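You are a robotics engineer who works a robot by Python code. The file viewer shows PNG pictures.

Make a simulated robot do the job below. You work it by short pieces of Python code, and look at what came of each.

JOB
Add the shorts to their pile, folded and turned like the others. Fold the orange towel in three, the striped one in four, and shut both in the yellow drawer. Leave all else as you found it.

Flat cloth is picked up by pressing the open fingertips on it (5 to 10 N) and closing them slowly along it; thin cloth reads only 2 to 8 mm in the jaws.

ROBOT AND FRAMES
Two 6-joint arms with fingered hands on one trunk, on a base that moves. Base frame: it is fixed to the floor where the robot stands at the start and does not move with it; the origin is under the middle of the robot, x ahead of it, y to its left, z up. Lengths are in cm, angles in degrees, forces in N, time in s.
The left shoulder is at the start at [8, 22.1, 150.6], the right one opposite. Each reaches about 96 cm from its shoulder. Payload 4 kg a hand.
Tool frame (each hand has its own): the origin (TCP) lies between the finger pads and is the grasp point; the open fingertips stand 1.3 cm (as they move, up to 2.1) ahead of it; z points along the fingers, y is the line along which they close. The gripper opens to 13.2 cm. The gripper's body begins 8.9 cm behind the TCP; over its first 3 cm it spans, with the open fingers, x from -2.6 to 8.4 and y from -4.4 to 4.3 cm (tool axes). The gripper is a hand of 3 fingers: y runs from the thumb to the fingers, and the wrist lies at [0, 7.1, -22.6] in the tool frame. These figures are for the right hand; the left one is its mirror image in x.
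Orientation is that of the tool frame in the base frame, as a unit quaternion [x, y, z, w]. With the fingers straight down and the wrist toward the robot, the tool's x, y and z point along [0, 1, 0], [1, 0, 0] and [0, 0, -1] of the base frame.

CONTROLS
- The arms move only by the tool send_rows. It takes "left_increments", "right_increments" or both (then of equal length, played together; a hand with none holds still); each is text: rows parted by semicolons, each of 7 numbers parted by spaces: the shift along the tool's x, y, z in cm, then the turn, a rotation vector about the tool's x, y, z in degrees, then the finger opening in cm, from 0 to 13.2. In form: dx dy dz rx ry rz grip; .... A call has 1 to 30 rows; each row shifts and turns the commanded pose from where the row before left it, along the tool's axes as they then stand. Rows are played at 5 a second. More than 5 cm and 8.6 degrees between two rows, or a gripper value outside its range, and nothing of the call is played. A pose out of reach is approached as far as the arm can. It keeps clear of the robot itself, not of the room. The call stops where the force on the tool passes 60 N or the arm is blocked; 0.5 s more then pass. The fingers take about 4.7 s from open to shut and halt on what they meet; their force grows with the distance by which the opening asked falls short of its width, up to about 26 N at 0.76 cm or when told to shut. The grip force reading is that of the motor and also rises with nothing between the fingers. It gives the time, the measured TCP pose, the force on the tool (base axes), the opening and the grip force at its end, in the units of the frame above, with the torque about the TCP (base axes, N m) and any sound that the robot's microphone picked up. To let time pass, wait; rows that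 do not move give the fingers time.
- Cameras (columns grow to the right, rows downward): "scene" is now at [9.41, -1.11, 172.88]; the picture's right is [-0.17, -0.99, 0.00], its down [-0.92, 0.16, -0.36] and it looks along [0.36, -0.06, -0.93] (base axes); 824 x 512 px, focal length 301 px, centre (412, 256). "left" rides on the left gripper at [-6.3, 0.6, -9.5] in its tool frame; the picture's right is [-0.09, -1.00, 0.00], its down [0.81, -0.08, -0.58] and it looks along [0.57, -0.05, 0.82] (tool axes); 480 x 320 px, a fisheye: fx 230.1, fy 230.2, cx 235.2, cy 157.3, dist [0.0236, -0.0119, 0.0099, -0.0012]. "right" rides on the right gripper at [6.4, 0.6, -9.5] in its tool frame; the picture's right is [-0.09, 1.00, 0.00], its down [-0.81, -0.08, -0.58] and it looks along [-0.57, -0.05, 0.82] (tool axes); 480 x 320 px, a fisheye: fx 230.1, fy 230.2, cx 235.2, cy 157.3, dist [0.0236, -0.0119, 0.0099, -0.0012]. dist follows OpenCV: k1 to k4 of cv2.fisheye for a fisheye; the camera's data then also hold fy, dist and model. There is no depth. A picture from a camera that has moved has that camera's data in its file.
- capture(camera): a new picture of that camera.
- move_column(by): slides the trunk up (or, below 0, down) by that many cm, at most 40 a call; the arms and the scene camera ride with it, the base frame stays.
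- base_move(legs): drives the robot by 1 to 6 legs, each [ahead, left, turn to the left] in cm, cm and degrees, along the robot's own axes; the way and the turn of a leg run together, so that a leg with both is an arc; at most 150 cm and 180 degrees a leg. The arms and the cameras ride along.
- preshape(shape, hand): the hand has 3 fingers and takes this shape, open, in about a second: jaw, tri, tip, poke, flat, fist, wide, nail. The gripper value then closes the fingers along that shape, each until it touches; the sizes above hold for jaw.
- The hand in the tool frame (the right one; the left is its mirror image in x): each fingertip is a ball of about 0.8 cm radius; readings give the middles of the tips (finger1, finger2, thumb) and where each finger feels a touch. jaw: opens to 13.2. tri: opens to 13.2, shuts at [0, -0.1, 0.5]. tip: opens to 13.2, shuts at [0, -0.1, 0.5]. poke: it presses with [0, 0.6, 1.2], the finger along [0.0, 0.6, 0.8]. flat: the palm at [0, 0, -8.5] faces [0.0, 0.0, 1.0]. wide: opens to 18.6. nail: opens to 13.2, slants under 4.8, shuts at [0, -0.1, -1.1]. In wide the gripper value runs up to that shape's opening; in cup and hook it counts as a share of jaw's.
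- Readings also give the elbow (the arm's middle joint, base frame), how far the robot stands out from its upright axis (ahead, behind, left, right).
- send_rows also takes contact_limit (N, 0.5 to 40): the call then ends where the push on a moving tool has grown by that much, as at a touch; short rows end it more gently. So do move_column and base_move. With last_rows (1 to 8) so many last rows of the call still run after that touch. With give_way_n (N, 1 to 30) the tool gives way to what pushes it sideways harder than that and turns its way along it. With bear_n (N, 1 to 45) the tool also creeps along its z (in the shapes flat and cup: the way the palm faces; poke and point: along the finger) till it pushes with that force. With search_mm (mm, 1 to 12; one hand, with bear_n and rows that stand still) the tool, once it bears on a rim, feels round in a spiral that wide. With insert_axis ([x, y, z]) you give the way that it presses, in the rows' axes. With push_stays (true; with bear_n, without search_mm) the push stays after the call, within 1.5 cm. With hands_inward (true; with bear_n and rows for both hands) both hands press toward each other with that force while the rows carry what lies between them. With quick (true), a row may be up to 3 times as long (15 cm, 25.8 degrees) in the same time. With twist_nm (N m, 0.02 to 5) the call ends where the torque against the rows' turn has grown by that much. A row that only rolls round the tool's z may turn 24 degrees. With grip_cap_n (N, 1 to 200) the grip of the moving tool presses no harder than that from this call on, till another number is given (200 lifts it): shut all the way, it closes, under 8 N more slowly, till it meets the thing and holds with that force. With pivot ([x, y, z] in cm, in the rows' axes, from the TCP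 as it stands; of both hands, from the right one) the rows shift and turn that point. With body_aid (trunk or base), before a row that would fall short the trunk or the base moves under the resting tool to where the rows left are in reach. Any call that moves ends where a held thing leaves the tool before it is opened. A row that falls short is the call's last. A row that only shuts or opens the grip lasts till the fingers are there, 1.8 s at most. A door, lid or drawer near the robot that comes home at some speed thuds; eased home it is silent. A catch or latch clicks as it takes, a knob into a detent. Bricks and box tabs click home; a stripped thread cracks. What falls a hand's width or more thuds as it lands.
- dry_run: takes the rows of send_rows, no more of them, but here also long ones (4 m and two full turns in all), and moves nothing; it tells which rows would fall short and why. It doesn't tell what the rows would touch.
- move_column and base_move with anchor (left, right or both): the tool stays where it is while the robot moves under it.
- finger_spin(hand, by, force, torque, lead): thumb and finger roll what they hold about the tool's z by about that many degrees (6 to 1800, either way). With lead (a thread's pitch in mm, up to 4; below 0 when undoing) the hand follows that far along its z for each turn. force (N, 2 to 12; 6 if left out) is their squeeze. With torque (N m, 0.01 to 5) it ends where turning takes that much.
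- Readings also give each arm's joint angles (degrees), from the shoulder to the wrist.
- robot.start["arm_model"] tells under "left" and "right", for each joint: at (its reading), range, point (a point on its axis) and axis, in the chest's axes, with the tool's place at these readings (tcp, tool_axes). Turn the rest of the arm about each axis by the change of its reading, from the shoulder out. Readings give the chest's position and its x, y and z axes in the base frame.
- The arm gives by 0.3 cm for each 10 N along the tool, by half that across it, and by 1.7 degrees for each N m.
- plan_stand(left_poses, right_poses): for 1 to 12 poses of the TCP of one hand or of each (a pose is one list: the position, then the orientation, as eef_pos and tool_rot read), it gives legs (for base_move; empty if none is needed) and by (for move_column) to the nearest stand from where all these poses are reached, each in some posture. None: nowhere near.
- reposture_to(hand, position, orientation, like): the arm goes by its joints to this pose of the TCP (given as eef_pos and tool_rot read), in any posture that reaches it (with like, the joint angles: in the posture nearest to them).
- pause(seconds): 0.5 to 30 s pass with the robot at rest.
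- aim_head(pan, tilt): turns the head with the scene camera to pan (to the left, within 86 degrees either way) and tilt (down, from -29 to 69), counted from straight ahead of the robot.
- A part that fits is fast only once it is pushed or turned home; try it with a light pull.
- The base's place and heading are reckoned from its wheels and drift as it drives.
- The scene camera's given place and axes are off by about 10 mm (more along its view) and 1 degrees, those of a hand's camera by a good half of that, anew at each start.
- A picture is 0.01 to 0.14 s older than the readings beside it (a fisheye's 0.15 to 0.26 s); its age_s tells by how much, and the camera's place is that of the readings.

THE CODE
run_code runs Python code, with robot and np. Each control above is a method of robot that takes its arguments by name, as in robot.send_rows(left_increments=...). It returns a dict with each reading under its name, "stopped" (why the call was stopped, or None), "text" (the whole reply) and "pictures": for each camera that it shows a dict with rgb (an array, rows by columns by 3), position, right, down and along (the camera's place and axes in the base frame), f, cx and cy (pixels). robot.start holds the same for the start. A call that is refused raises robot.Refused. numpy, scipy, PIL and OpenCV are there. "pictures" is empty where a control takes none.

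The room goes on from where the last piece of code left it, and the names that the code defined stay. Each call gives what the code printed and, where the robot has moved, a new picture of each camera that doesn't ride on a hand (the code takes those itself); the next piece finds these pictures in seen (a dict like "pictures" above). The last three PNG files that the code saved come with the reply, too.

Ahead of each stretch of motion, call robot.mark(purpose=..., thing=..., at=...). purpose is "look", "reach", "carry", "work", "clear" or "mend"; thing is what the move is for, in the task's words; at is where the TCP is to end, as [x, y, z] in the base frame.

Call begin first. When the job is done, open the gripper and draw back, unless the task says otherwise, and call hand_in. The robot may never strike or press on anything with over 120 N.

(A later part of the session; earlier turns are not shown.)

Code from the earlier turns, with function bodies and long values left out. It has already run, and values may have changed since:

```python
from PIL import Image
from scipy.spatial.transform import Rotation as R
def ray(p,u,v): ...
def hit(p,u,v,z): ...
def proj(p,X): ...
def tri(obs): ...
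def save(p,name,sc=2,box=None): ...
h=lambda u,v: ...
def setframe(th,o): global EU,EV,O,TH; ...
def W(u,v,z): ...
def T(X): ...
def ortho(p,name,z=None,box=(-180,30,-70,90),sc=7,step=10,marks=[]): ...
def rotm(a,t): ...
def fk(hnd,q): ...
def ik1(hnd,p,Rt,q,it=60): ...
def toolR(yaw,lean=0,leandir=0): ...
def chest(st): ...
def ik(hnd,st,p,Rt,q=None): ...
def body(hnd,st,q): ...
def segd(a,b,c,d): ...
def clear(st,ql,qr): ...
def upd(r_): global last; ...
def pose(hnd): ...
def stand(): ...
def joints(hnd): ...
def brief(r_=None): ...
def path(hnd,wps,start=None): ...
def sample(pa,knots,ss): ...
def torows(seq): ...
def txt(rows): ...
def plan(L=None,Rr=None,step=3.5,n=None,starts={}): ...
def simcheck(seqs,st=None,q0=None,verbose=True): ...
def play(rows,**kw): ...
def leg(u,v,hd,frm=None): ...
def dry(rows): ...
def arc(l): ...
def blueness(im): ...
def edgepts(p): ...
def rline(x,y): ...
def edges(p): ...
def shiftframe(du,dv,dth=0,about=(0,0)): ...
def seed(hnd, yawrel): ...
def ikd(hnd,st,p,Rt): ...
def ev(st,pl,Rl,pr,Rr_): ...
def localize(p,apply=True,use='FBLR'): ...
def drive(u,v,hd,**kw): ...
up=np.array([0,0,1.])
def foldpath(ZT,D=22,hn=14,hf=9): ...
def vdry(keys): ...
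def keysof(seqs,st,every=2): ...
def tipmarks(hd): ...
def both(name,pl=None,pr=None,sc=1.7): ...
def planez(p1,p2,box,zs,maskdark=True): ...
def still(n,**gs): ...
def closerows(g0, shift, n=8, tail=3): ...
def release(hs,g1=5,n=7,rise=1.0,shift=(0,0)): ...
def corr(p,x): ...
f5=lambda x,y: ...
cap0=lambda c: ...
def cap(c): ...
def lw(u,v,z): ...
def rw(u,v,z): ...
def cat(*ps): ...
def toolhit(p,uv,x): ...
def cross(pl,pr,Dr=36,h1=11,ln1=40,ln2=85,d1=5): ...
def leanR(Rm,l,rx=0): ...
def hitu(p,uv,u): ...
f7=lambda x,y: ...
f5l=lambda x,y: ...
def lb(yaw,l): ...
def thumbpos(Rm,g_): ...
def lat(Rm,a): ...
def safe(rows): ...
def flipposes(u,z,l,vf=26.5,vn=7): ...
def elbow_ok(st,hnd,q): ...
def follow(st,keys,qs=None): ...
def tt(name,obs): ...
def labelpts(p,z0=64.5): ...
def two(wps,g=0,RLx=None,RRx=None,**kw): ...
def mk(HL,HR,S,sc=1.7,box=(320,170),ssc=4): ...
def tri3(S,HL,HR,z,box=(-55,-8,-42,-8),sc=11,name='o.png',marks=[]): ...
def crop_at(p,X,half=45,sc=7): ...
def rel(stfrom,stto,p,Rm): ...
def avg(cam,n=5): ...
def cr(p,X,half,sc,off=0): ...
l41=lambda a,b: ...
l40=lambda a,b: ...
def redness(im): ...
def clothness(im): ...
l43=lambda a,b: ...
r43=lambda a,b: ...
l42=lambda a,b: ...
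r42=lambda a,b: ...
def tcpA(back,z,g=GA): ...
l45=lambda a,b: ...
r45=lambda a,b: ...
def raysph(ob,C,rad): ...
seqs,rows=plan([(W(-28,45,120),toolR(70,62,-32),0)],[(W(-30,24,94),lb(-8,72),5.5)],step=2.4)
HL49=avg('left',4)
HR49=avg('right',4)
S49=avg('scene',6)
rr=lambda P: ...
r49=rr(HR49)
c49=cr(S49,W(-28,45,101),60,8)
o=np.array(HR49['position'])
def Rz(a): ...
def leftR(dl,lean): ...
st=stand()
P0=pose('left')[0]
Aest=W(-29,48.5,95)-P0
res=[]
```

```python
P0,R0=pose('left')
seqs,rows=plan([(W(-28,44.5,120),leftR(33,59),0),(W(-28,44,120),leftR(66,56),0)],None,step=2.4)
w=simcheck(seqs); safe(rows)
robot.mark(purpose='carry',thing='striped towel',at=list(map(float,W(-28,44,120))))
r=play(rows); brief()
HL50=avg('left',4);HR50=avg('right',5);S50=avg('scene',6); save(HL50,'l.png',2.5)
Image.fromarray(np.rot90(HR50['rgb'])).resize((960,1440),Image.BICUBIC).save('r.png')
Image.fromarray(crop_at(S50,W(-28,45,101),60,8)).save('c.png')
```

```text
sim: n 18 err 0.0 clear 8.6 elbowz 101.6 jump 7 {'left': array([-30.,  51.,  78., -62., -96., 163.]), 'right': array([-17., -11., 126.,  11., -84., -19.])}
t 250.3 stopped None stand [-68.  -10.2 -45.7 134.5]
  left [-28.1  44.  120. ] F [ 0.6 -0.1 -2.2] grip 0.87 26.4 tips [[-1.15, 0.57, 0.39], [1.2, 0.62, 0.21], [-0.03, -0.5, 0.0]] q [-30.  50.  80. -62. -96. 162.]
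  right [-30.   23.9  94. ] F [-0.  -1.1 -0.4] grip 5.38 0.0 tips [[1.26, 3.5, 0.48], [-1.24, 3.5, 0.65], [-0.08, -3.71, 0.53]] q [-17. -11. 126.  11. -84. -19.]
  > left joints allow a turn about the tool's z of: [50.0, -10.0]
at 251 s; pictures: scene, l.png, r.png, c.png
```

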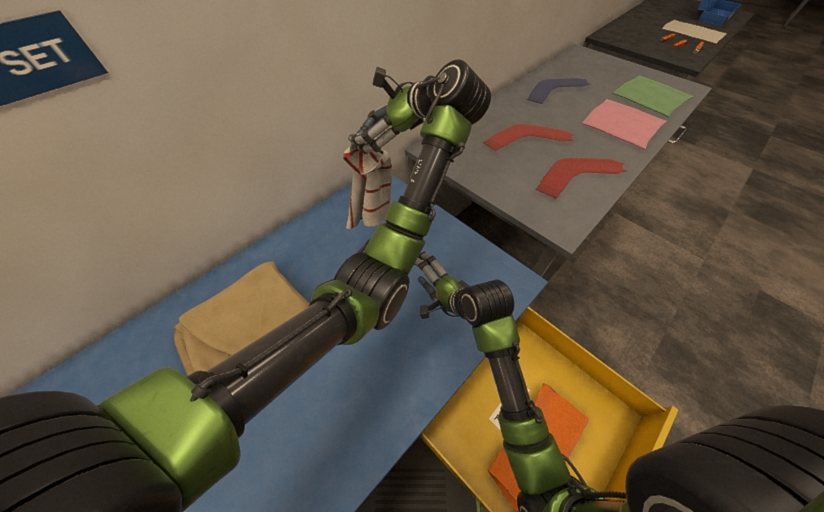

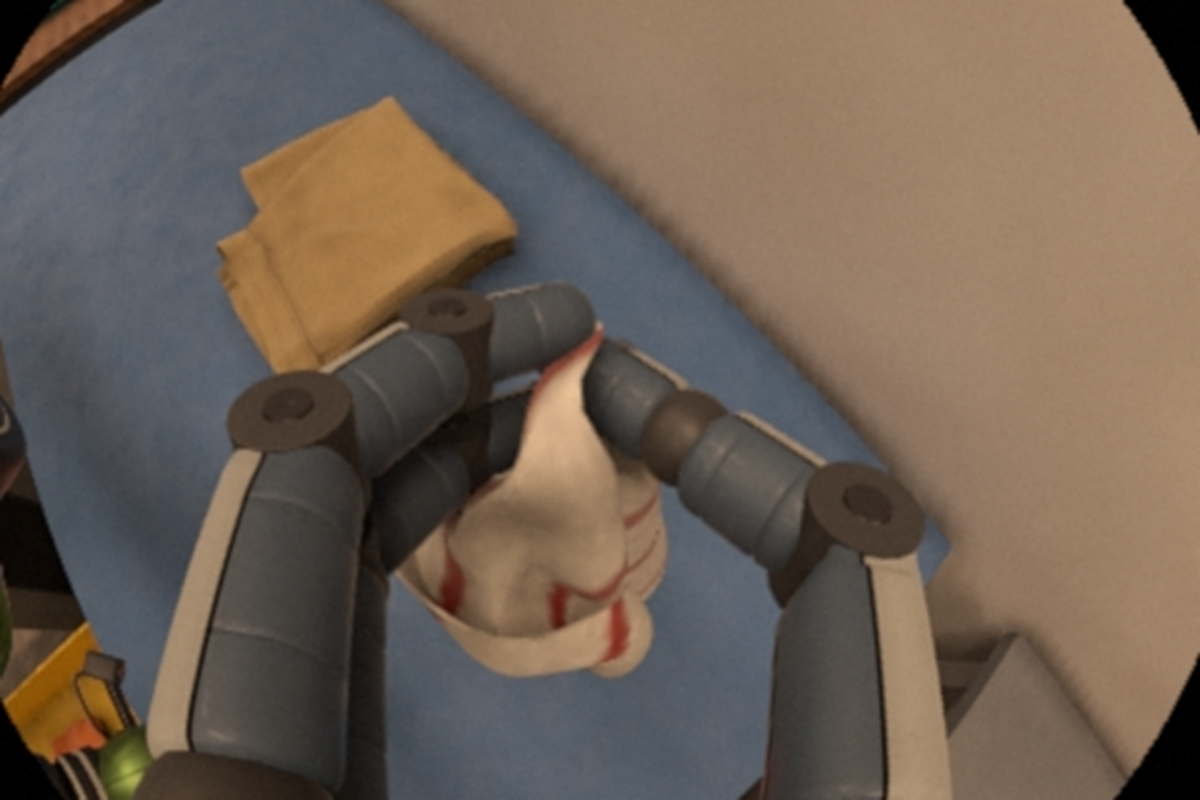

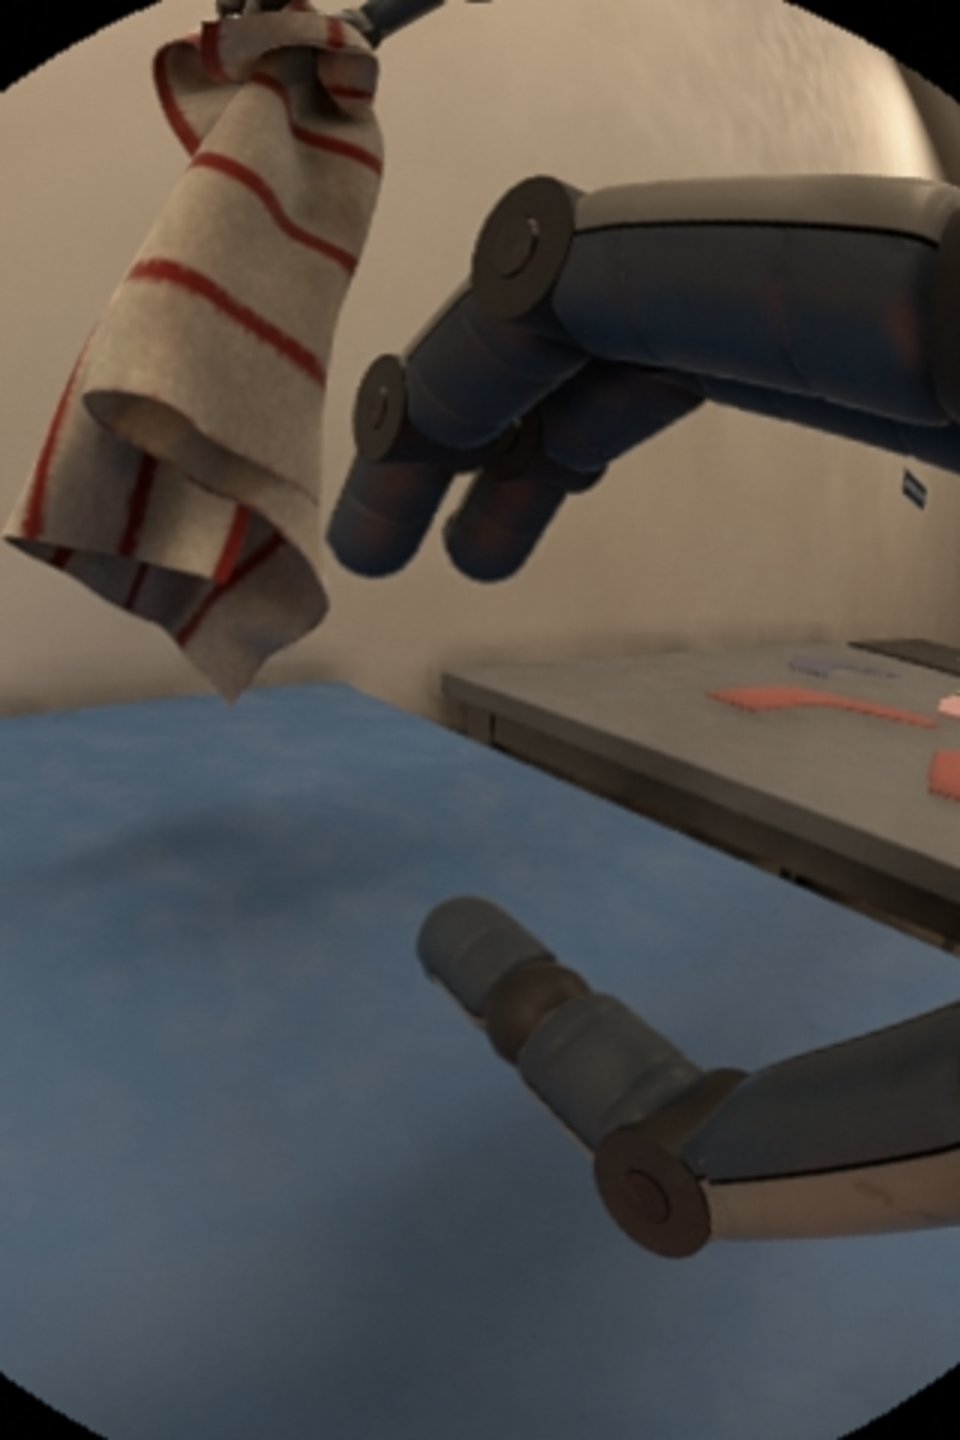

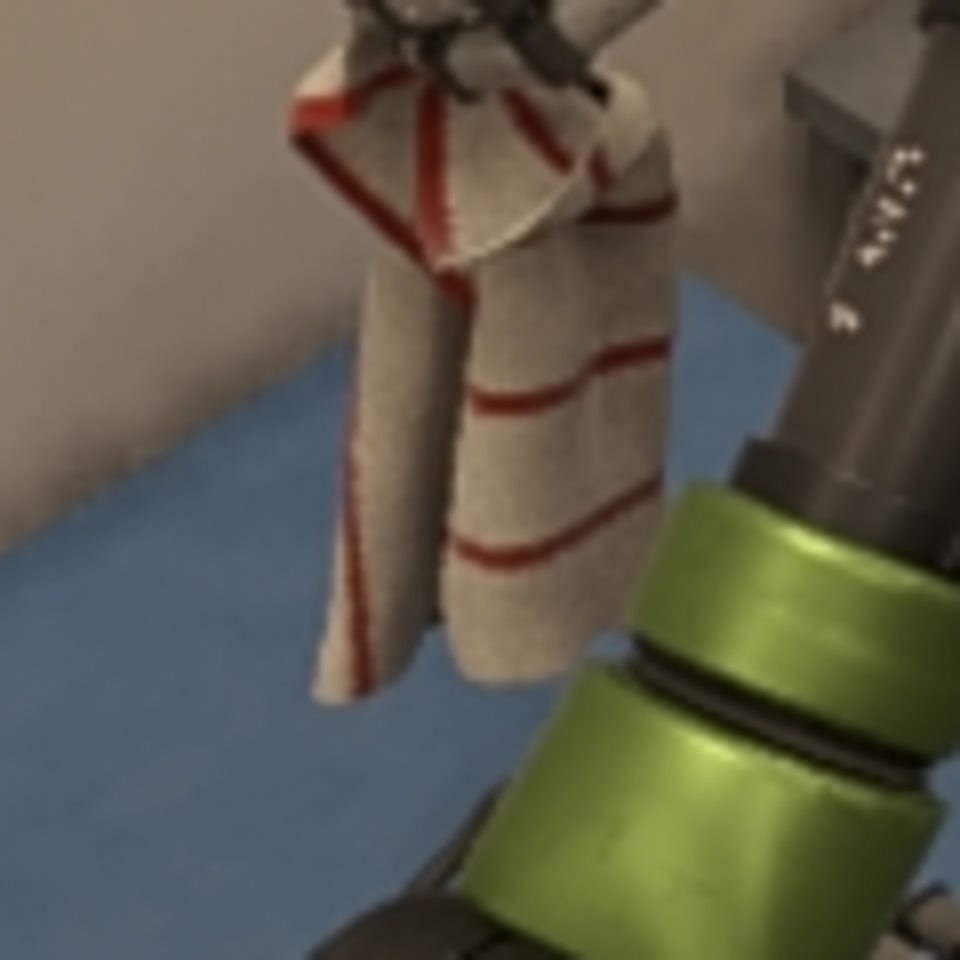

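```python
def moved(P,p0,p1,ang):
    Q=dict(P); M=Rz(ang); Q['position']=list(p1+M@(np.array(P['position'])-p0))
    for k in('right','down','along'): Q[k]=list(M@np.array(P[k]))
    return Q
P1=pose('left')[0]
HR49m=moved(HR49,P0,P1,66); r49m=rr(HR49m); r50=rr(HR50); c50=cr(S50,W(-28,45,101),60,8)
tt('D',[r49m(280,733),r50(232,705)])
tt('A?',[r49m(118,556),r50(228,583)])
tt('fold',[r50(5,538),c50(315,700)])
tt('s3',[r50(30,535),c50(362,695)])
tt('tube',[r50(83,400),c50(455,655)])
tt('s6',[r49m(222,598),r50(182,642)])
for nm,xy in(('A',(228,583)),('s2',(125,553))):
    d=ray(*r50(*xy)); d=d/np.linalg.norm(d); o=np.array(HR50['position']); print(nm,[(np.round(T(o+d*s),1),np.round(proj(HR49m,o+d*s)[::-1]*[3,-3]+[1,1438])) for s in(26,29,32,35)])
a=Image.fromarray(np.rot90(HR49['rgb'])).crop((0,110,130,260)).resize((780,900),Image.BICUBIC)
b=Image.fromarray(np.rot90(HR50['rgb'])).crop((0,110,130,260)).resize((780,900),Image.BICUBIC)
im=np.hstack([np.array(a),np.array(b)]).astype(float); Image.fromarray(np.clip((im/255)**0.7*300,0,255).astype(np.uint8)).save('c.png')
```

```text
D [-23.6  46.9  87.5] [array([-0.1, -0. ]), array([ 0., -0.])]
A? [-26.8  40.4  94.9] [array([-4.1, -0.5]), array([ 4.1, -0. ])]
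fold [-35.   46.2  95.8] [array([-1.2, -3.2]), array([ 1.2, -1.1])]
s3 [-34.   45.1  96. ] [array([-0.9, -2.3]), array([ 0.9, -0.8])]
tube [-33.   40.6 100.8] [array([-0.7, -2.5]), array([ 0.9, -0.6])]
s6 [-26.6  46.   92.2] [array([-8.1, -1.5]), array([ 8. , -0.3])]
A [(array([-27.1,  39.7,  94.5]), array([ 96., 579.])), (array([-25.9,  42.4,  94.2]), array([169., 585.])), (array([-24.8,  45.1,  93.8]), array([237., 591.])), (array([-23.6,  47.8,  93.5]), array([299., 597.]))]
s2 [(array([-30.7,  41. ,  95.6]), array([ 72., 545.])), (array([-29.9,  43.9,  95.3]), array([135., 548.])), (array([-29.2,  46.8,  95.1]), array([193., 552.])), (array([-28.4,  49.7,  94.9]), array([245., 555.]))]
at 251 s; pictures: c.png
```

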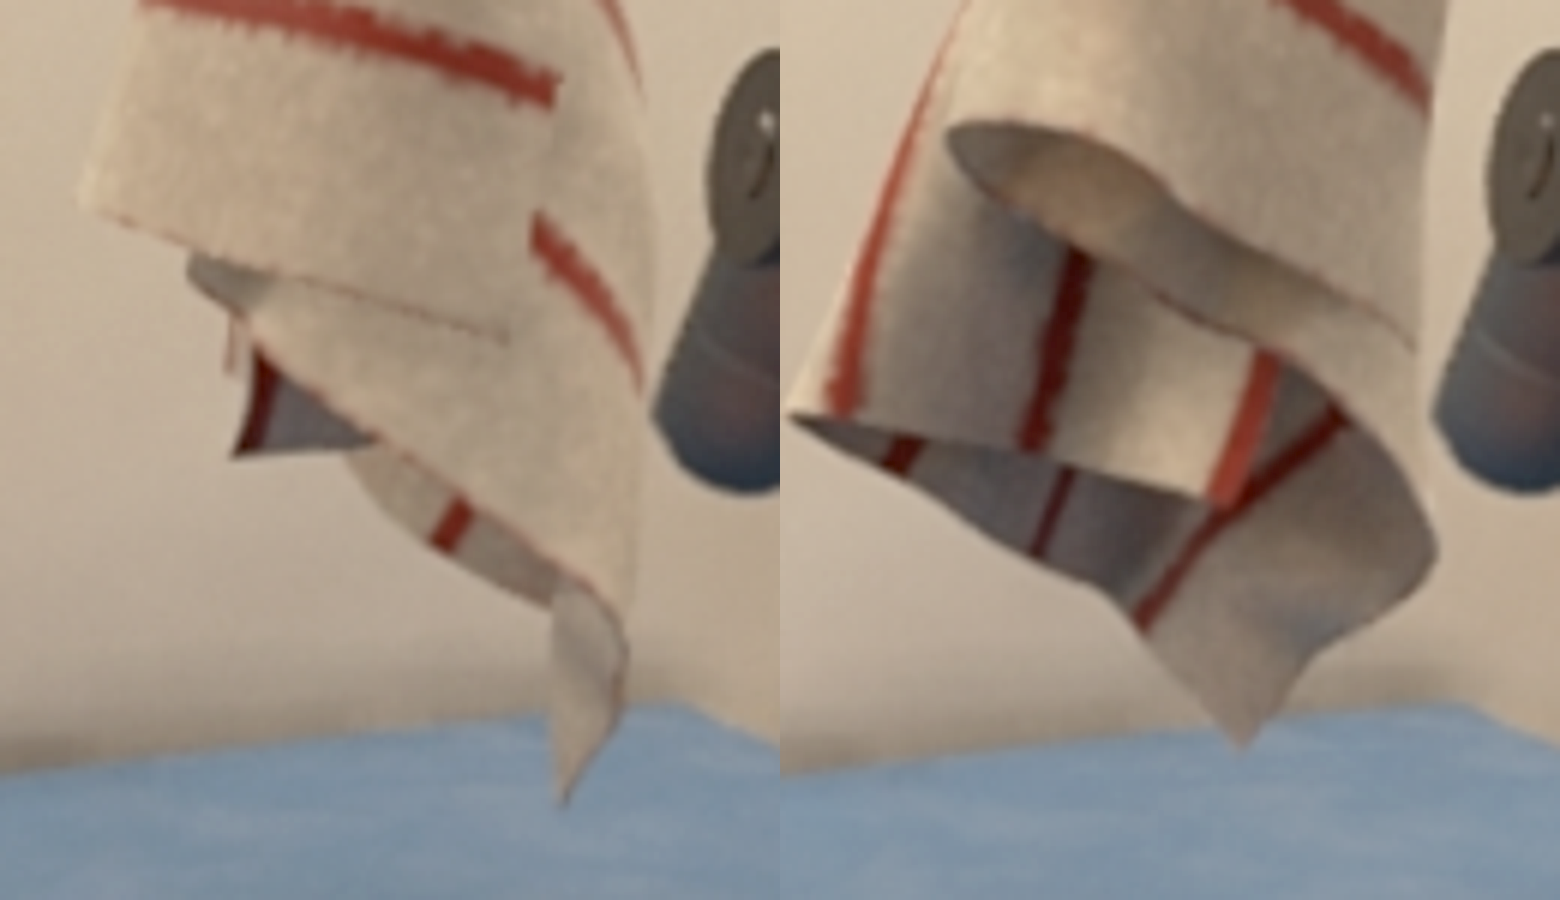

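```python
def handR(yaw,pitch,roll):
    """horizontal hand pointing to table 'yaw', pitched up, tool y to the right; roll>0 lowers the finger side"""
    M=toolR(yaw-90,90+pitch,yaw); return M@rotm([0,0,1],np.radians(roll))
RG=handR(10,10,20); print(RG.round(2), T(W(0,0,0)+RG[:,1]))
DZ=6
PP=W(-28.3,41.4,96.2+DZ)
Pl,Rl=pose('left')
seqs,rows=plan([(Pl+up*DZ,Rl,0)],[(W(-28,28,97),R.from_rotvec(0.5*R.from_matrix(RG@pose('right')[1].T).as_rotvec()).as_matrix()@pose('right')[1],5),(PP-RG[:,2]*8.5,RG,4.6)],step=3)
w=simcheck(seqs)
s2,r2=plan([(Pl+up*DZ,Rl,0)],[(PP,RG,4.6)],starts={k:seqs[k][-1] for k in seqs})
w2=simcheck(s2,q0=w[4]); dry(cat((seqs,rows),(s2,r2))[1])
print([np.round(T(x[0]),1) for x in body('right',stand(),w2[4]['right'])])
```

```text
[[ 0.2  0.8  0.6]
 [-0.3 -0.5  0.8]
 [ 0.9 -0.3  0.2]] [ 0.9  0.2 -0.3]
sim: n 22 err 0.0 clear 9.1 elbowz 96.8 jump 6 {'left': array([-30.,  56.,  79., -63., -99., 157.]), 'right': array([ -3.,  11.,  78., 110., -93.,   9.])}
sim: n 4 err 0.0 clear 16.4 elbowz 98.5 jump 4 {'left': array([-30.,  56.,  79., -63., -99., 157.]), 'right': array([-11.,  21.,  67., 111., -86.,   6.])}
dry: every row is in reach
[array([-47.1, -20.6, 134.5]), array([-37.4,  -6.9, 100.8]), array([-18. ,  21.1,  95.9]), array([-24.2,  29.2,  99.3]), array([-24.2,  29.2,  99.3])]
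at 251 s; pictures: scene
```

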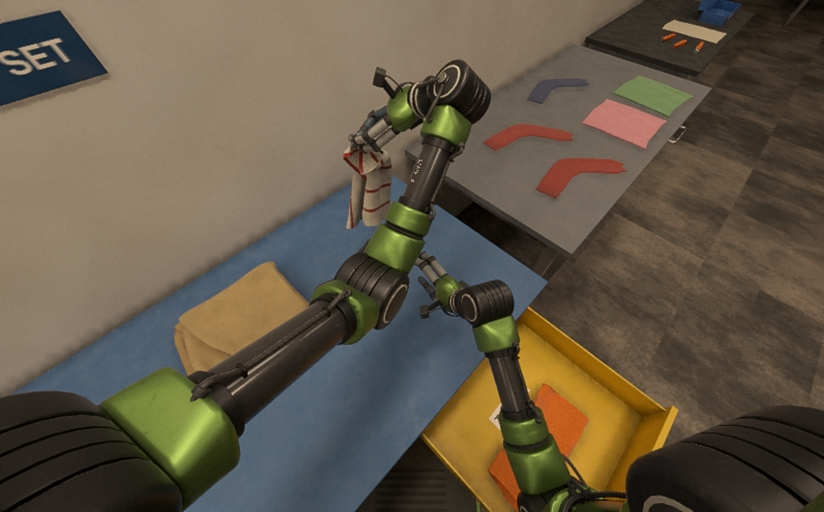

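```python
robot.mark(purpose='reach',thing='striped towel',at=list(map(float,PP)))
r=play(rows); brief()
HR51=avg('right',5);S51=avg('scene',6)
im=np.array(Image.fromarray(HR51['rgb']).resize((1440,960),Image.BICUBIC)).astype(float); Image.fromarray(np.clip((im/255)**0.75*290,0,255).astype(np.uint8)).save('r.png')
Image.fromarray(crop_at(S51,W(-28,43,106),60,8)).save('c.png')
print(proj(HR51,W(-26.8,40.4,94.7+DZ))*3)
```

```text
t 256.1 stopped None stand [-67.9 -10.2 -45.7 134.5]
  left [-28.1  44.1 126. ] F [ 1.1  0.6 -2. ] grip 0.87 26.2 tips [[-1.15, 0.57, 0.39], [1.2, 0.62, 0.21], [-0.03, -0.5, 0.0]] q [-30.  56.  80. -63. -99. 157.]
  right [-27.   33.3 100.7] F [ 0.8  0.3 -0.3] grip 4.58 0.1 tips [[1.18, 3.25, 0.47], [-1.18, 3.1, 0.62], [0.0, -3.24, 0.4]] q [ -4.  11.  78. 111. -93.  10.]
  > left joints allow a turn about the tool's z of: [40.0, -10.0]
  > right joints allow a turn about the tool's z of: [100.0, -190.0]
[776.2 323.3]
at 256 s; pictures: scene, r.png, c.png
```

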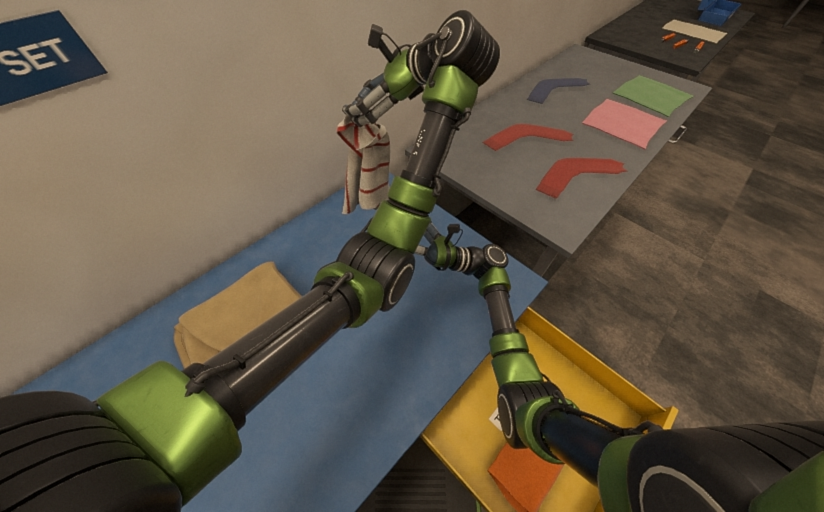

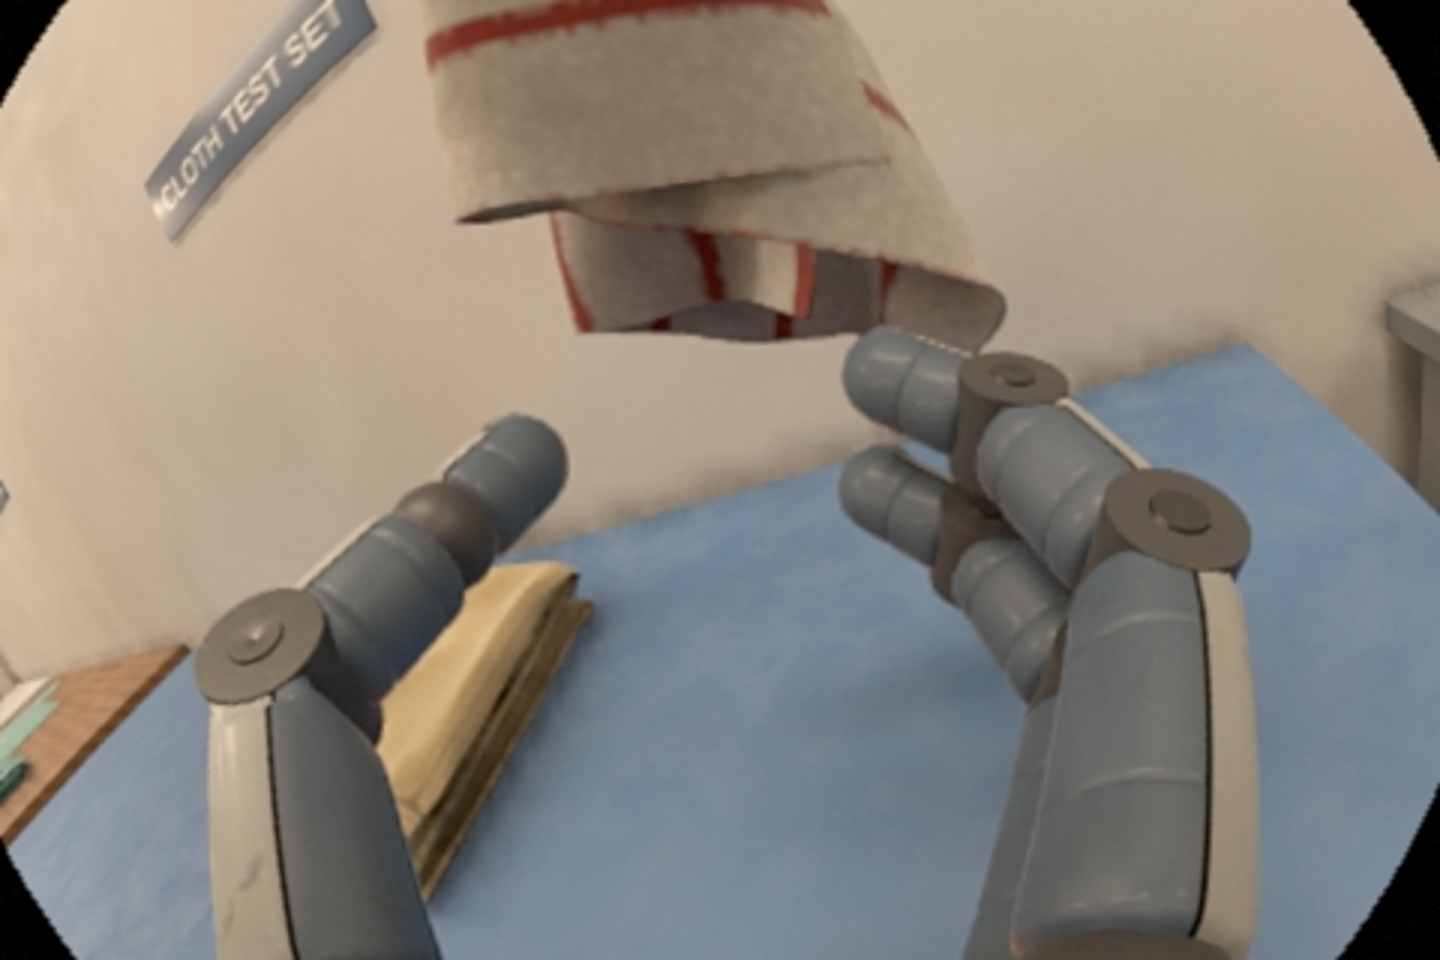

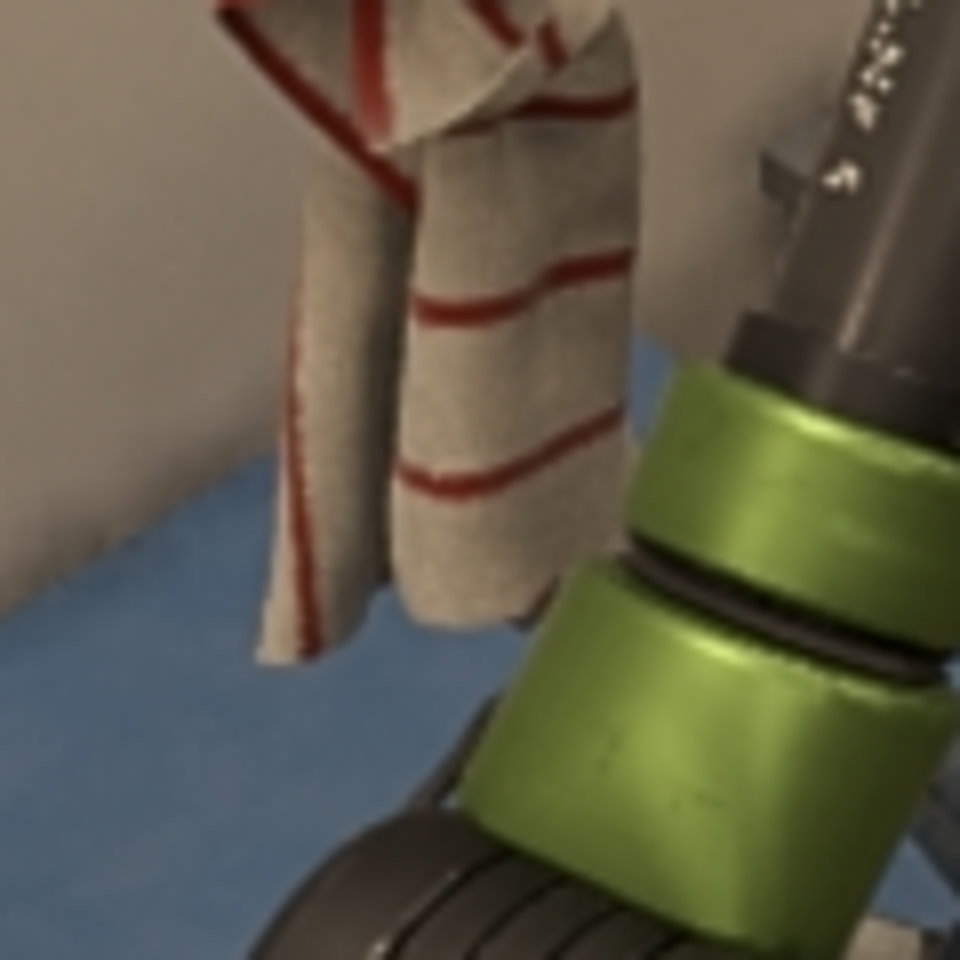

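```python
P2=pose('left')[0]; HR50m=moved(HR50,P1,P2,0); r50m=rr(HR50m); r51=lambda a,b:(HR51,a/3-.33,b/3-.33); c51=cr(S51,W(-28,43,106),60,8)
pR,RmR=pose('right')
def tl(name,obs):
    X,e=tri(obs); print(name,np.round(T(X),1),'tool',np.round(RmR.T@(X-pR),1),e); return X
XA=tl('A',[r50m(227,584),r51(809,318)])
X2=tl('s2',[r50m(125,555),r51(715,299)])
tl('s3',[r50m(30,537),r51(585,332)])
tl('s4',[r50m(58,567),r51(660,330)])
tl('s5',[r50m(129,608),r51(783,338)])
tl('tube',[r50m(83,400),r51(457,221)])
tl('C',[r50m(318,505),r51(890,161)])
tl('fold',[r50m(329,605),r51(1006,302)])
# wrap hem: match by epipolar search
hem50=np.array([(100,425),(145,452),(187,476),(243,506),(275,528),(300,555),(320,585)]);hem51=np.array([(500,216),(560,208),(620,220),(700,231),(810,244),(890,262),(960,277),(995,288)])
hh=np.array([np.interp(np.linspace(0,7,200),range(8),hem51[:,i]) for i in(0,1)]).T
for q in hem50:
    es=[np.abs(tri([r50m(*q),r51(*h)])[1]).sum() for h in hh]; i=int(np.argmin(es)); tl('hem%s'%hh[i].round(),[r50m(*q),r51(*hh[i])])
```

```text
A [-26.3  41.9 100.2] tool [-1.1  2.8  8.2] [array([ 0.1, -0. ]), array([0.1, 0.2])]
s2 [-29.7  45.2 101.1] tool [-1.8  0.2 12.1] [array([-0.1,  0. ]), array([-0., -0.])]
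s3 [-33.9  43.9 102. ] tool [-2.4 -4.3 11.8] [array([-0.2,  0. ]), array([-0.1, -0.1])]
s4 [-32.4  46.2 100.7] tool [-3.3 -1.9 13.5] [array([ 0.1, -0. ]), array([0.1, 0.1])]
s5 [-28.7  47.7  98.4] tool [-4.2  2.5 13.9] [array([-0.3,  0.1]), array([-0.2, -0.3])]
tube [-33.   39.1 106.7] tool [ 2.7 -6.2  7.8] [array([1.2, 0.1]), array([0.8, 1.2])]
C [-22.6  41.3 103.5] tool [3.3 4.9 7.5] [array([-0.2, -0. ]), array([-0.1, -0.3])]
fold [-21.   42.3  98.9] tool [-0.4  8.1  7.4] [array([-1.3,  0.4]), array([-1.2, -1.9])]
hem[544. 210.] [-31.9  41.5 106.1] tool [ 2.3 -4.4  9.8] [array([ 0., -0.]), array([0., 0.])]
hem[601. 216.] [-30.2  41.1 105.1] tool [ 2.1 -2.6  9. ] [array([-0.1, -0. ]), array([-0. , -0.1])]
hem[654. 225.] [-28.7  40.6 104.3] tool [ 2.  -1.1  8. ] [array([-0.1, -0. ]), array([-0. , -0.1])]
hem[734. 235.] [-26.7  39.8 103.3] tool [1.8 0.9 6.8] [array([-0.1, -0. ]), array([-0. , -0.1])]
hem[799. 243.] [-25.3  39.8 102.5] tool [1.6 2.4 6.4] [array([-0.1, -0. ]), array([-0. , -0.1])]
hem[873. 258.] [-23.9  40.3 101.5] tool [1.1 4.2 6.4] [array([-0.1, -0. ]), array([-0. , -0.1])]
hem[954. 276.] [-22.1  41.5 100.1] tool [0.4 6.5 7. ] [array([-0.1, -0. ]), array([-0., -0.])]
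at 256 s; pictures: none, as the robot has not moved
```

```python
hem=np.array([W(*q) for q in[(-31.9,41.5,106.1),(-30.2,41.1,105.1),(-28.7,40.6,104.3),(-26.7,39.8,103.3),(-25.3,39.8,102.5),(-23.9,40.3,101.5),(-22.1,41.5,100.1),(-21,42.3,98.9)]])
ein=(X2-XA)/np.linalg.norm(X2-XA)
PP=XA+2.0*ein+1.15*up
def fclear(p,Rm,g):
    m=99
    for x,s in((1.2,1),(-1.2,1),(0,-1)):
        y=g/2+.85; pts=[p+Rm@np.array(q) for q in((x,s*y,.5),(x,s*(y+1.7),-1.3),(x,s*(4+g/4),-4),(x,s*3,-9))]
        for (a,b),rad in zip(zip(pts[:-1],pts[1:]),(.85,1.05,1.15)):
            for h0,h1 in zip(hem[:-1],hem[1:]):
                m=min(m,segd(a,b,h0,h1)-rad,segd(a,b,h0+up*1.5,h1+up*1.5)-rad)
    return round(m,2)
for o_ in((10,10,20),(14,24,28),(14,30,25),(18,25,20),(10,30,20),(14,35,15)):
    Rg=handR(*o_); pg=PP-Rg[:,2]*0.3
    print(o_,[fclear(pg-Rg[:,2]*b+Rg[:,1]*0.4,Rg,3.6) for b in(4,3,2,1,0)],fclear(pg,Rg,0.8),'A in tool',np.round(Rg.T@(XA-pg),1),np.round(Rg.T@(XA+2.5*up-pg),1),'wrist',np.round(T(pg+Rg@[0,7.1,-22.6]),1),ik('right',stand(),pg,Rg,joints('right')))
```

```text
(10, 10, 20) [np.float64(-0.51), np.float64(-0.78), np.float64(-0.66), np.float64(-0.7), np.float64(-0.65)] -0.93 A in tool [-0.8  1.5 -1.5] [ 1.5  0.7 -1.1] wrist [-17.3  22.7  95.4] (array([-11.3,  23.8,  61.7, 110.9, -86.5,   3. ]), 0.0)
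(14, 24, 28) [np.float64(0.36), np.float64(0.2), np.float64(-0.22), np.float64(-0.28), np.float64(-0.35)] -0.01 A in tool [-0.2  1.3 -1.9] [ 1.9  0.2 -0.8] wrist [-16.9  25.8  89.4] (array([ -12.8,   37.2,   28.3,  123.1, -105.2,  -14.7]), 0.0)
(14, 30, 25) [np.float64(0.51), np.float64(0.3), np.float64(-0.18), np.float64(-0.26), np.float64(-0.33)] 0.1 A in tool [-0.   1.1 -1.9] [ 1.9  0.2 -0.7] wrist [-17.   27.1  87.7] (array([ -13.6,   37.3,   26.8,  124.7, -107.9,  -21.2]), np.float64(1.2069974676946977))
(18, 25, 20) [np.float64(-0.08), np.float64(-0.34), np.float64(-0.81), np.float64(-0.89), np.float64(-0.98)] -0.52 A in tool [-0.3  1.1 -1.9] [ 1.8  0.3 -0.9] wrist [-15.2  26.6  89.8] (array([ -11.9,   46. ,   12.1,  114.8, -111.1,  -27.3]), np.float64(0.14909781326571808))
(10, 30, 20) [np.float64(0.42), np.float64(0.1), np.float64(-0.37), np.float64(-0.57), np.float64(-0.66)] -0.15 A in tool [-0.1  1.3 -1.8] [ 1.9  0.5 -0.6] wrist [-17.9  26.1  88.2] (array([ -13.9,   40.1,   20.3,  121.6, -105.9,  -31.7]), 0.0)
(14, 35, 15) [np.float64(0.35), np.float64(-0.01), np.float64(-0.62), np.float64(-0.71), np.float64(-0.81)] -0.23 A in tool [-0.   1.1 -2. ] [ 2.   0.5 -0.5] wrist [-16.7  27.8  87.1] (array([ -13.7,   36. ,   29.6,  122.3, -107.5,  -31.3]), np.float64(2.133753968321078))
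at 256 s; pictures: none, as the robot has not moved
```

```python
RG=handR(10,24,30); pg=PP-RG[:,2]*0.3
print([fclear(pg-RG[:,2]*b+RG[:,1]*0.5,RG,3.6) for b in(4,3,2,1,0)],np.round(RG.T@(XA-pg),1),np.round(RG.T@(XA+2.5*up-pg),1))
seqs,rows=plan(None,[(pg-RG[:,2]*5.5+RG[:,1]*0.6,RG,3.7),(pg-RG[:,2]*2.5+RG[:,1]*0.6,RG,3.7),(pg+RG[:,1]*0.5,RG,3.7)],step=1.8)
simcheck(seqs); safe(rows)
robot.mark(purpose='reach',thing='striped towel',at=list(map(float,pg)))
r=play(rows); brief()
def bright(P,name,sc=3,g=.75):
    im=np.array(Image.fromarray(P['rgb']).resize((480*sc,320*sc),Image.BICUBIC)).astype(float); Image.fromarray(np.clip((im/255)**g*290,0,255).astype(np.uint8)).save(name)
HR52=avg('right',5); bright(HR52,'r.png'); print(proj(HR52,XA)*3)
```

```text
[np.float64(0.56), np.float64(0.38), np.float64(0.02), np.float64(-0.11), np.float64(-0.17)] [-0.1  1.4 -1.8] [ 1.9  0.2 -0.8]
sim: n 10 err 0.0 clear 11.0 elbowz 98.6 jump 9 {'left': array([-30.,  56.,  80., -63., -99., 157.]), 'right': array([ -13.,   34.,   33.,  126., -101.,  -14.])}
t 259.1 stopped None stand [-67.9 -10.1 -45.7 134.5]
  left [-28.1  44.1 126. ] F [ 0.8  0.2 -2. ] grip 0.87 26.1 tips [[-1.15, 0.57, 0.39], [1.2, 0.62, 0.21], [-0.03, -0.5, 0.0]] q [-30.  56.  80. -63. -99. 156.]
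  right [-27.2  43.2 101.4] F [ 2.1 -0.4  0.2] grip 3.8 0.1 tips [[1.13, 2.56, 0.5], [-1.24, 2.69, 0.5], [-0.03, -2.78, 0.39]] q [ -14.   33.   36.  126. -100.  -13.]
  > right joints allow a turn about the tool's z of: [50.0, -170.0]
[763.2 523.9]
at 259 s; pictures: scene, r.png
```

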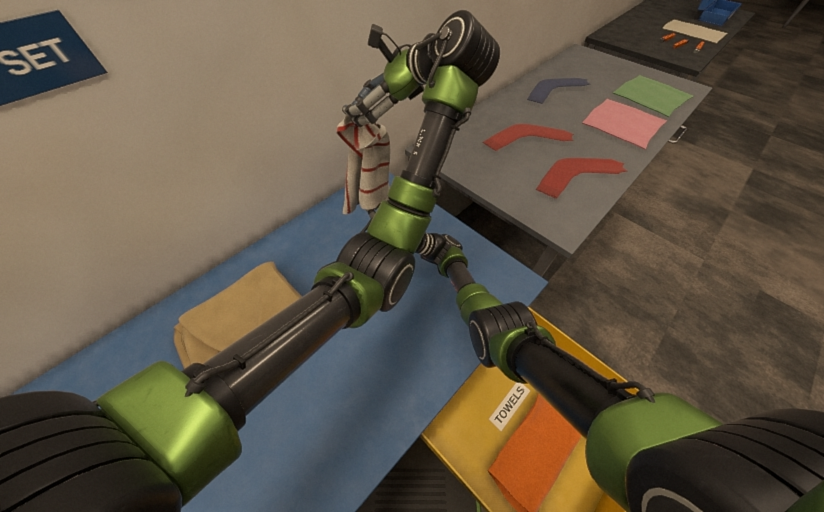

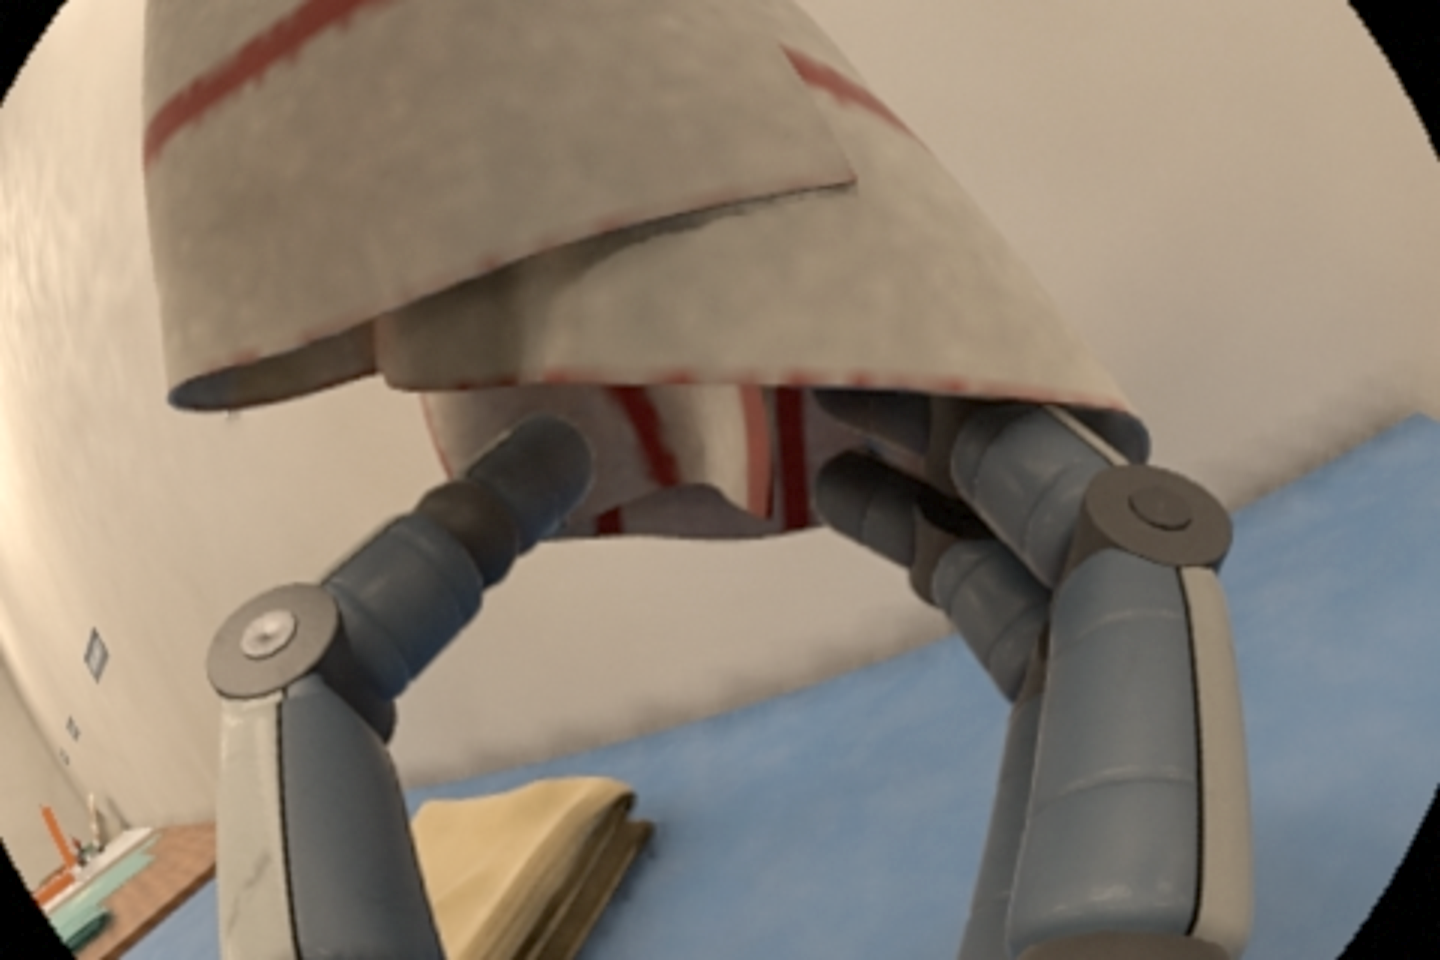

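```python
robot.mark(purpose='work',thing='striped towel',at=list(map(float,pg)))
rows={'right':[np.r_[0,-0.15,0.15,0,0,0,3.0],np.r_[0,-0.15,0.15,0,0,0,2.4],np.r_[0,-0.1,0,0,0,0,1.8],np.r_[0,0,0,0,0,0,1.3],np.zeros(7),np.zeros(7),np.zeros(7)]}
r=play(safe(rows)); brief()
HR53=avg('right',4); bright(HR53,'r.png')
```

```text
t 262.2 stopped None stand [-67.9 -10.1 -45.7 134.5]
  left [-28.1  44.1 126. ] F [ 0.8  0.3 -2. ] grip 0.87 25.7 tips [[-1.15, 0.57, 0.39], [1.2, 0.62, 0.21], [-0.03, -0.5, 0.0]] q [-30.  56.  80. -63. -99. 156.]
  right [-27.5  43.3 101.6] F [ 1.8 -1.1  0.2] grip 0.0 26.1 tips [[1.22, 0.36, 0.59], [-1.25, 0.29, 0.53], [-0.01, -0.38, 0.4]] q [-14.  32.  38. 126. -99. -12.]
  > right joints allow a turn about the tool's z of: [50.0, -170.0]
at 264 s; pictures: scene, r.png
```

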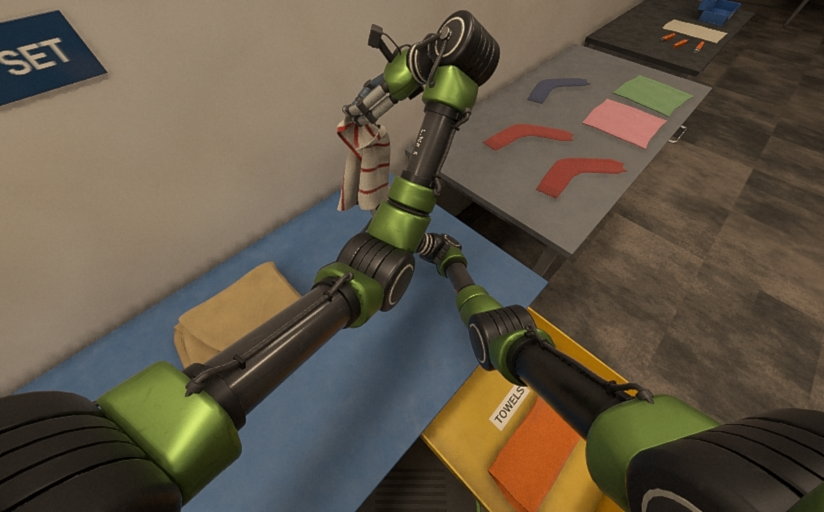

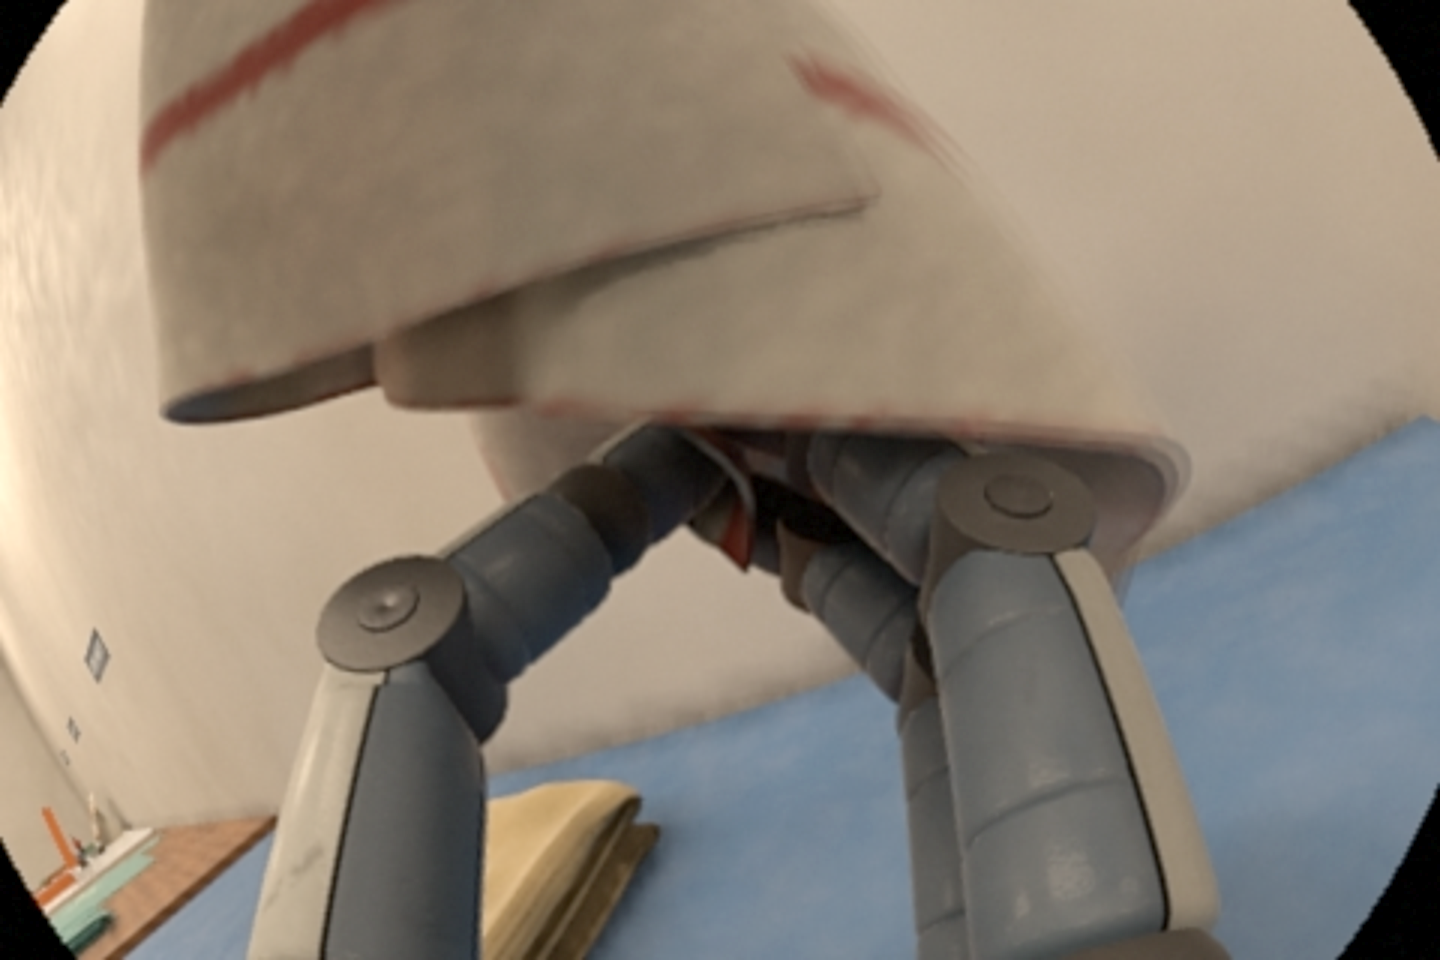

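```python
Pl,Rl=pose('left')
Lw=[(Pl+W(1.5,1,-1)-W(0,0,0),leftR(60,56),0),(W(-24.5,46.5,121),leftR(35,55),0),(W(-24,47,117),leftR(8,50),0),(W(-25,46.5,114.5),leftR(-10,45),0)]
Rw_=[(W(-32.5,42,102),handR(0,14,20),0),(W(-37,39,104.5),handR(-15,0,10),0),(W(-39.5,35.5,109),handR(-30,-17,4),0),(W(-39.5,33,113),handR(-42,-32,0),0)]
seqs,rows=plan(Lw,Rw_,step=3.2)
w=simcheck(seqs); dry(rows)
print(np.round([np.linalg.norm(a[0]-b[0]) for a,b in zip(seqs['left'],seqs['right'])],1))
q={k:joints(k) for k in('left','right')};cl=[]
for a,b in zip(seqs['left'],seqs['right']):
    q['left']=ik('left',stand(),a[0],a[1],q['left'])[0];q['right']=ik('right',stand(),b[0],b[1],q['right'])[0];cl.append(clear(stand(),q['left'],q['right']))
print(np.round(cl,1))
```

```text
sim: n 17 err 0.0 clear -4.8 elbowz 96.9 jump 15 {'left': array([-11.,  32., 112.,  19., -90., 110.]), 'right': array([-46.,  13., 133.,   2., -80., 111.])}
dry: right hand would fall short: row 9, 10, 11, 12, 13, 14, 15 (row 9: the arm would meet the other arm; short by 0.3 cm and 1.0 degrees; the last pose is in reach with the trunk moved by 20.0 cm; with body_aid the robot looks for a place from which the rows are in reach)
[24.4 24.4 24.2 24.1 23.9 23.7 23.1 22.6 22.1 21.8 21.5 21.2 21.  20.9 20.7 20.3 20.  19.9]
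[11.5 12.8 15.  15.4 13.9 11.4  8.7  6.   3.5  1.7  0.1 -1.8 -3.5 -4.5 -4.8 -4.3 -3.4 -2.6]
at 269 s; pictures: scene
```

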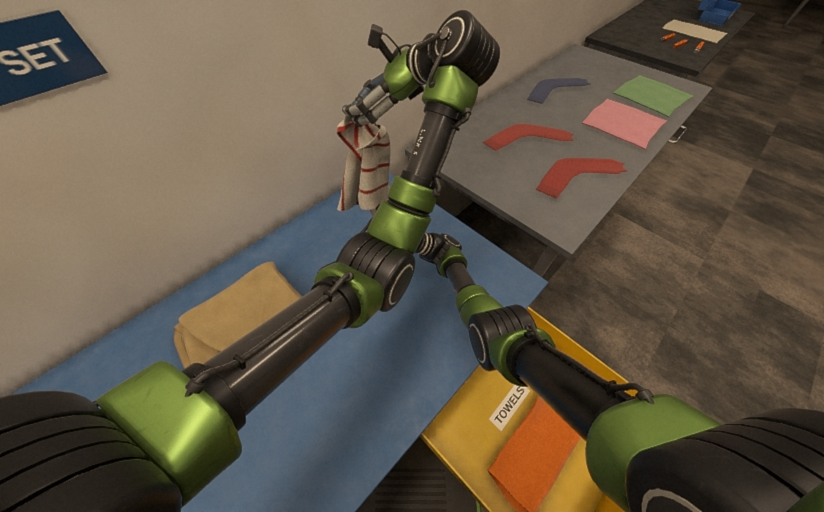

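```python
Lw=[(Pl+W(1.5,1,-1)-W(0,0,0),leftR(60,56),0),(W(-24.5,47,122),leftR(36,55),0)]
Rw_=[(W(-32.5,42,101.5),handR(2,14,20),0),(W(-39,38.5,104),handR(-10,2,10),0)]
seqs,rows=plan(Lw,Rw_,step=2.6)
w=simcheck(seqs); safe(rows)
robot.mark(purpose='work',thing='striped towel',at=list(map(float,W(-39,38.5,104))))
r=play(rows); brief()
HL54=avg('left',3);HR54=avg('right',3);S54=avg('scene',5); both('h.png',HL54,HR54)
Image.fromarray(crop_at(S54,W(-30,43,108),70,7)).save('c.png')
```

```text
sim: n 10 err 0.0 clear 2.5 elbowz 97.0 jump 10 {'left': array([-27.,  45.,  95., -38., -85., 140.]), 'right': array([-29.,  -1., 106.,  87., -46.,  19.])}
t 275.1 stopped None stand [-68.  -10.2 -45.7 134.5]
  left [-24.6  47.1 122.1] F [-0.7 -1.1 -3.4] grip 0.85 25.8 tips [[-1.15, 0.57, 0.39], [1.2, 0.62, 0.21], [-0.03, -0.5, 0.0]] q [-27.  46.  96. -38. -86. 139.]
  right [-39.   38.4 104.1] F [ 3.3 -0.7  1.3] grip 0.0 25.5 tips [[1.22, 0.36, 0.59], [-1.25, 0.29, 0.53], [-0.01, -0.38, 0.4]] q [-29.  -1. 106.  87. -47.  20.]
  > left joints allow a turn about the tool's z of: [50.0, -30.0]
  > right joints allow a turn about the tool's z of: [60.0, -60.0]
at 277 s; pictures: scene, h.png, c.png
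```

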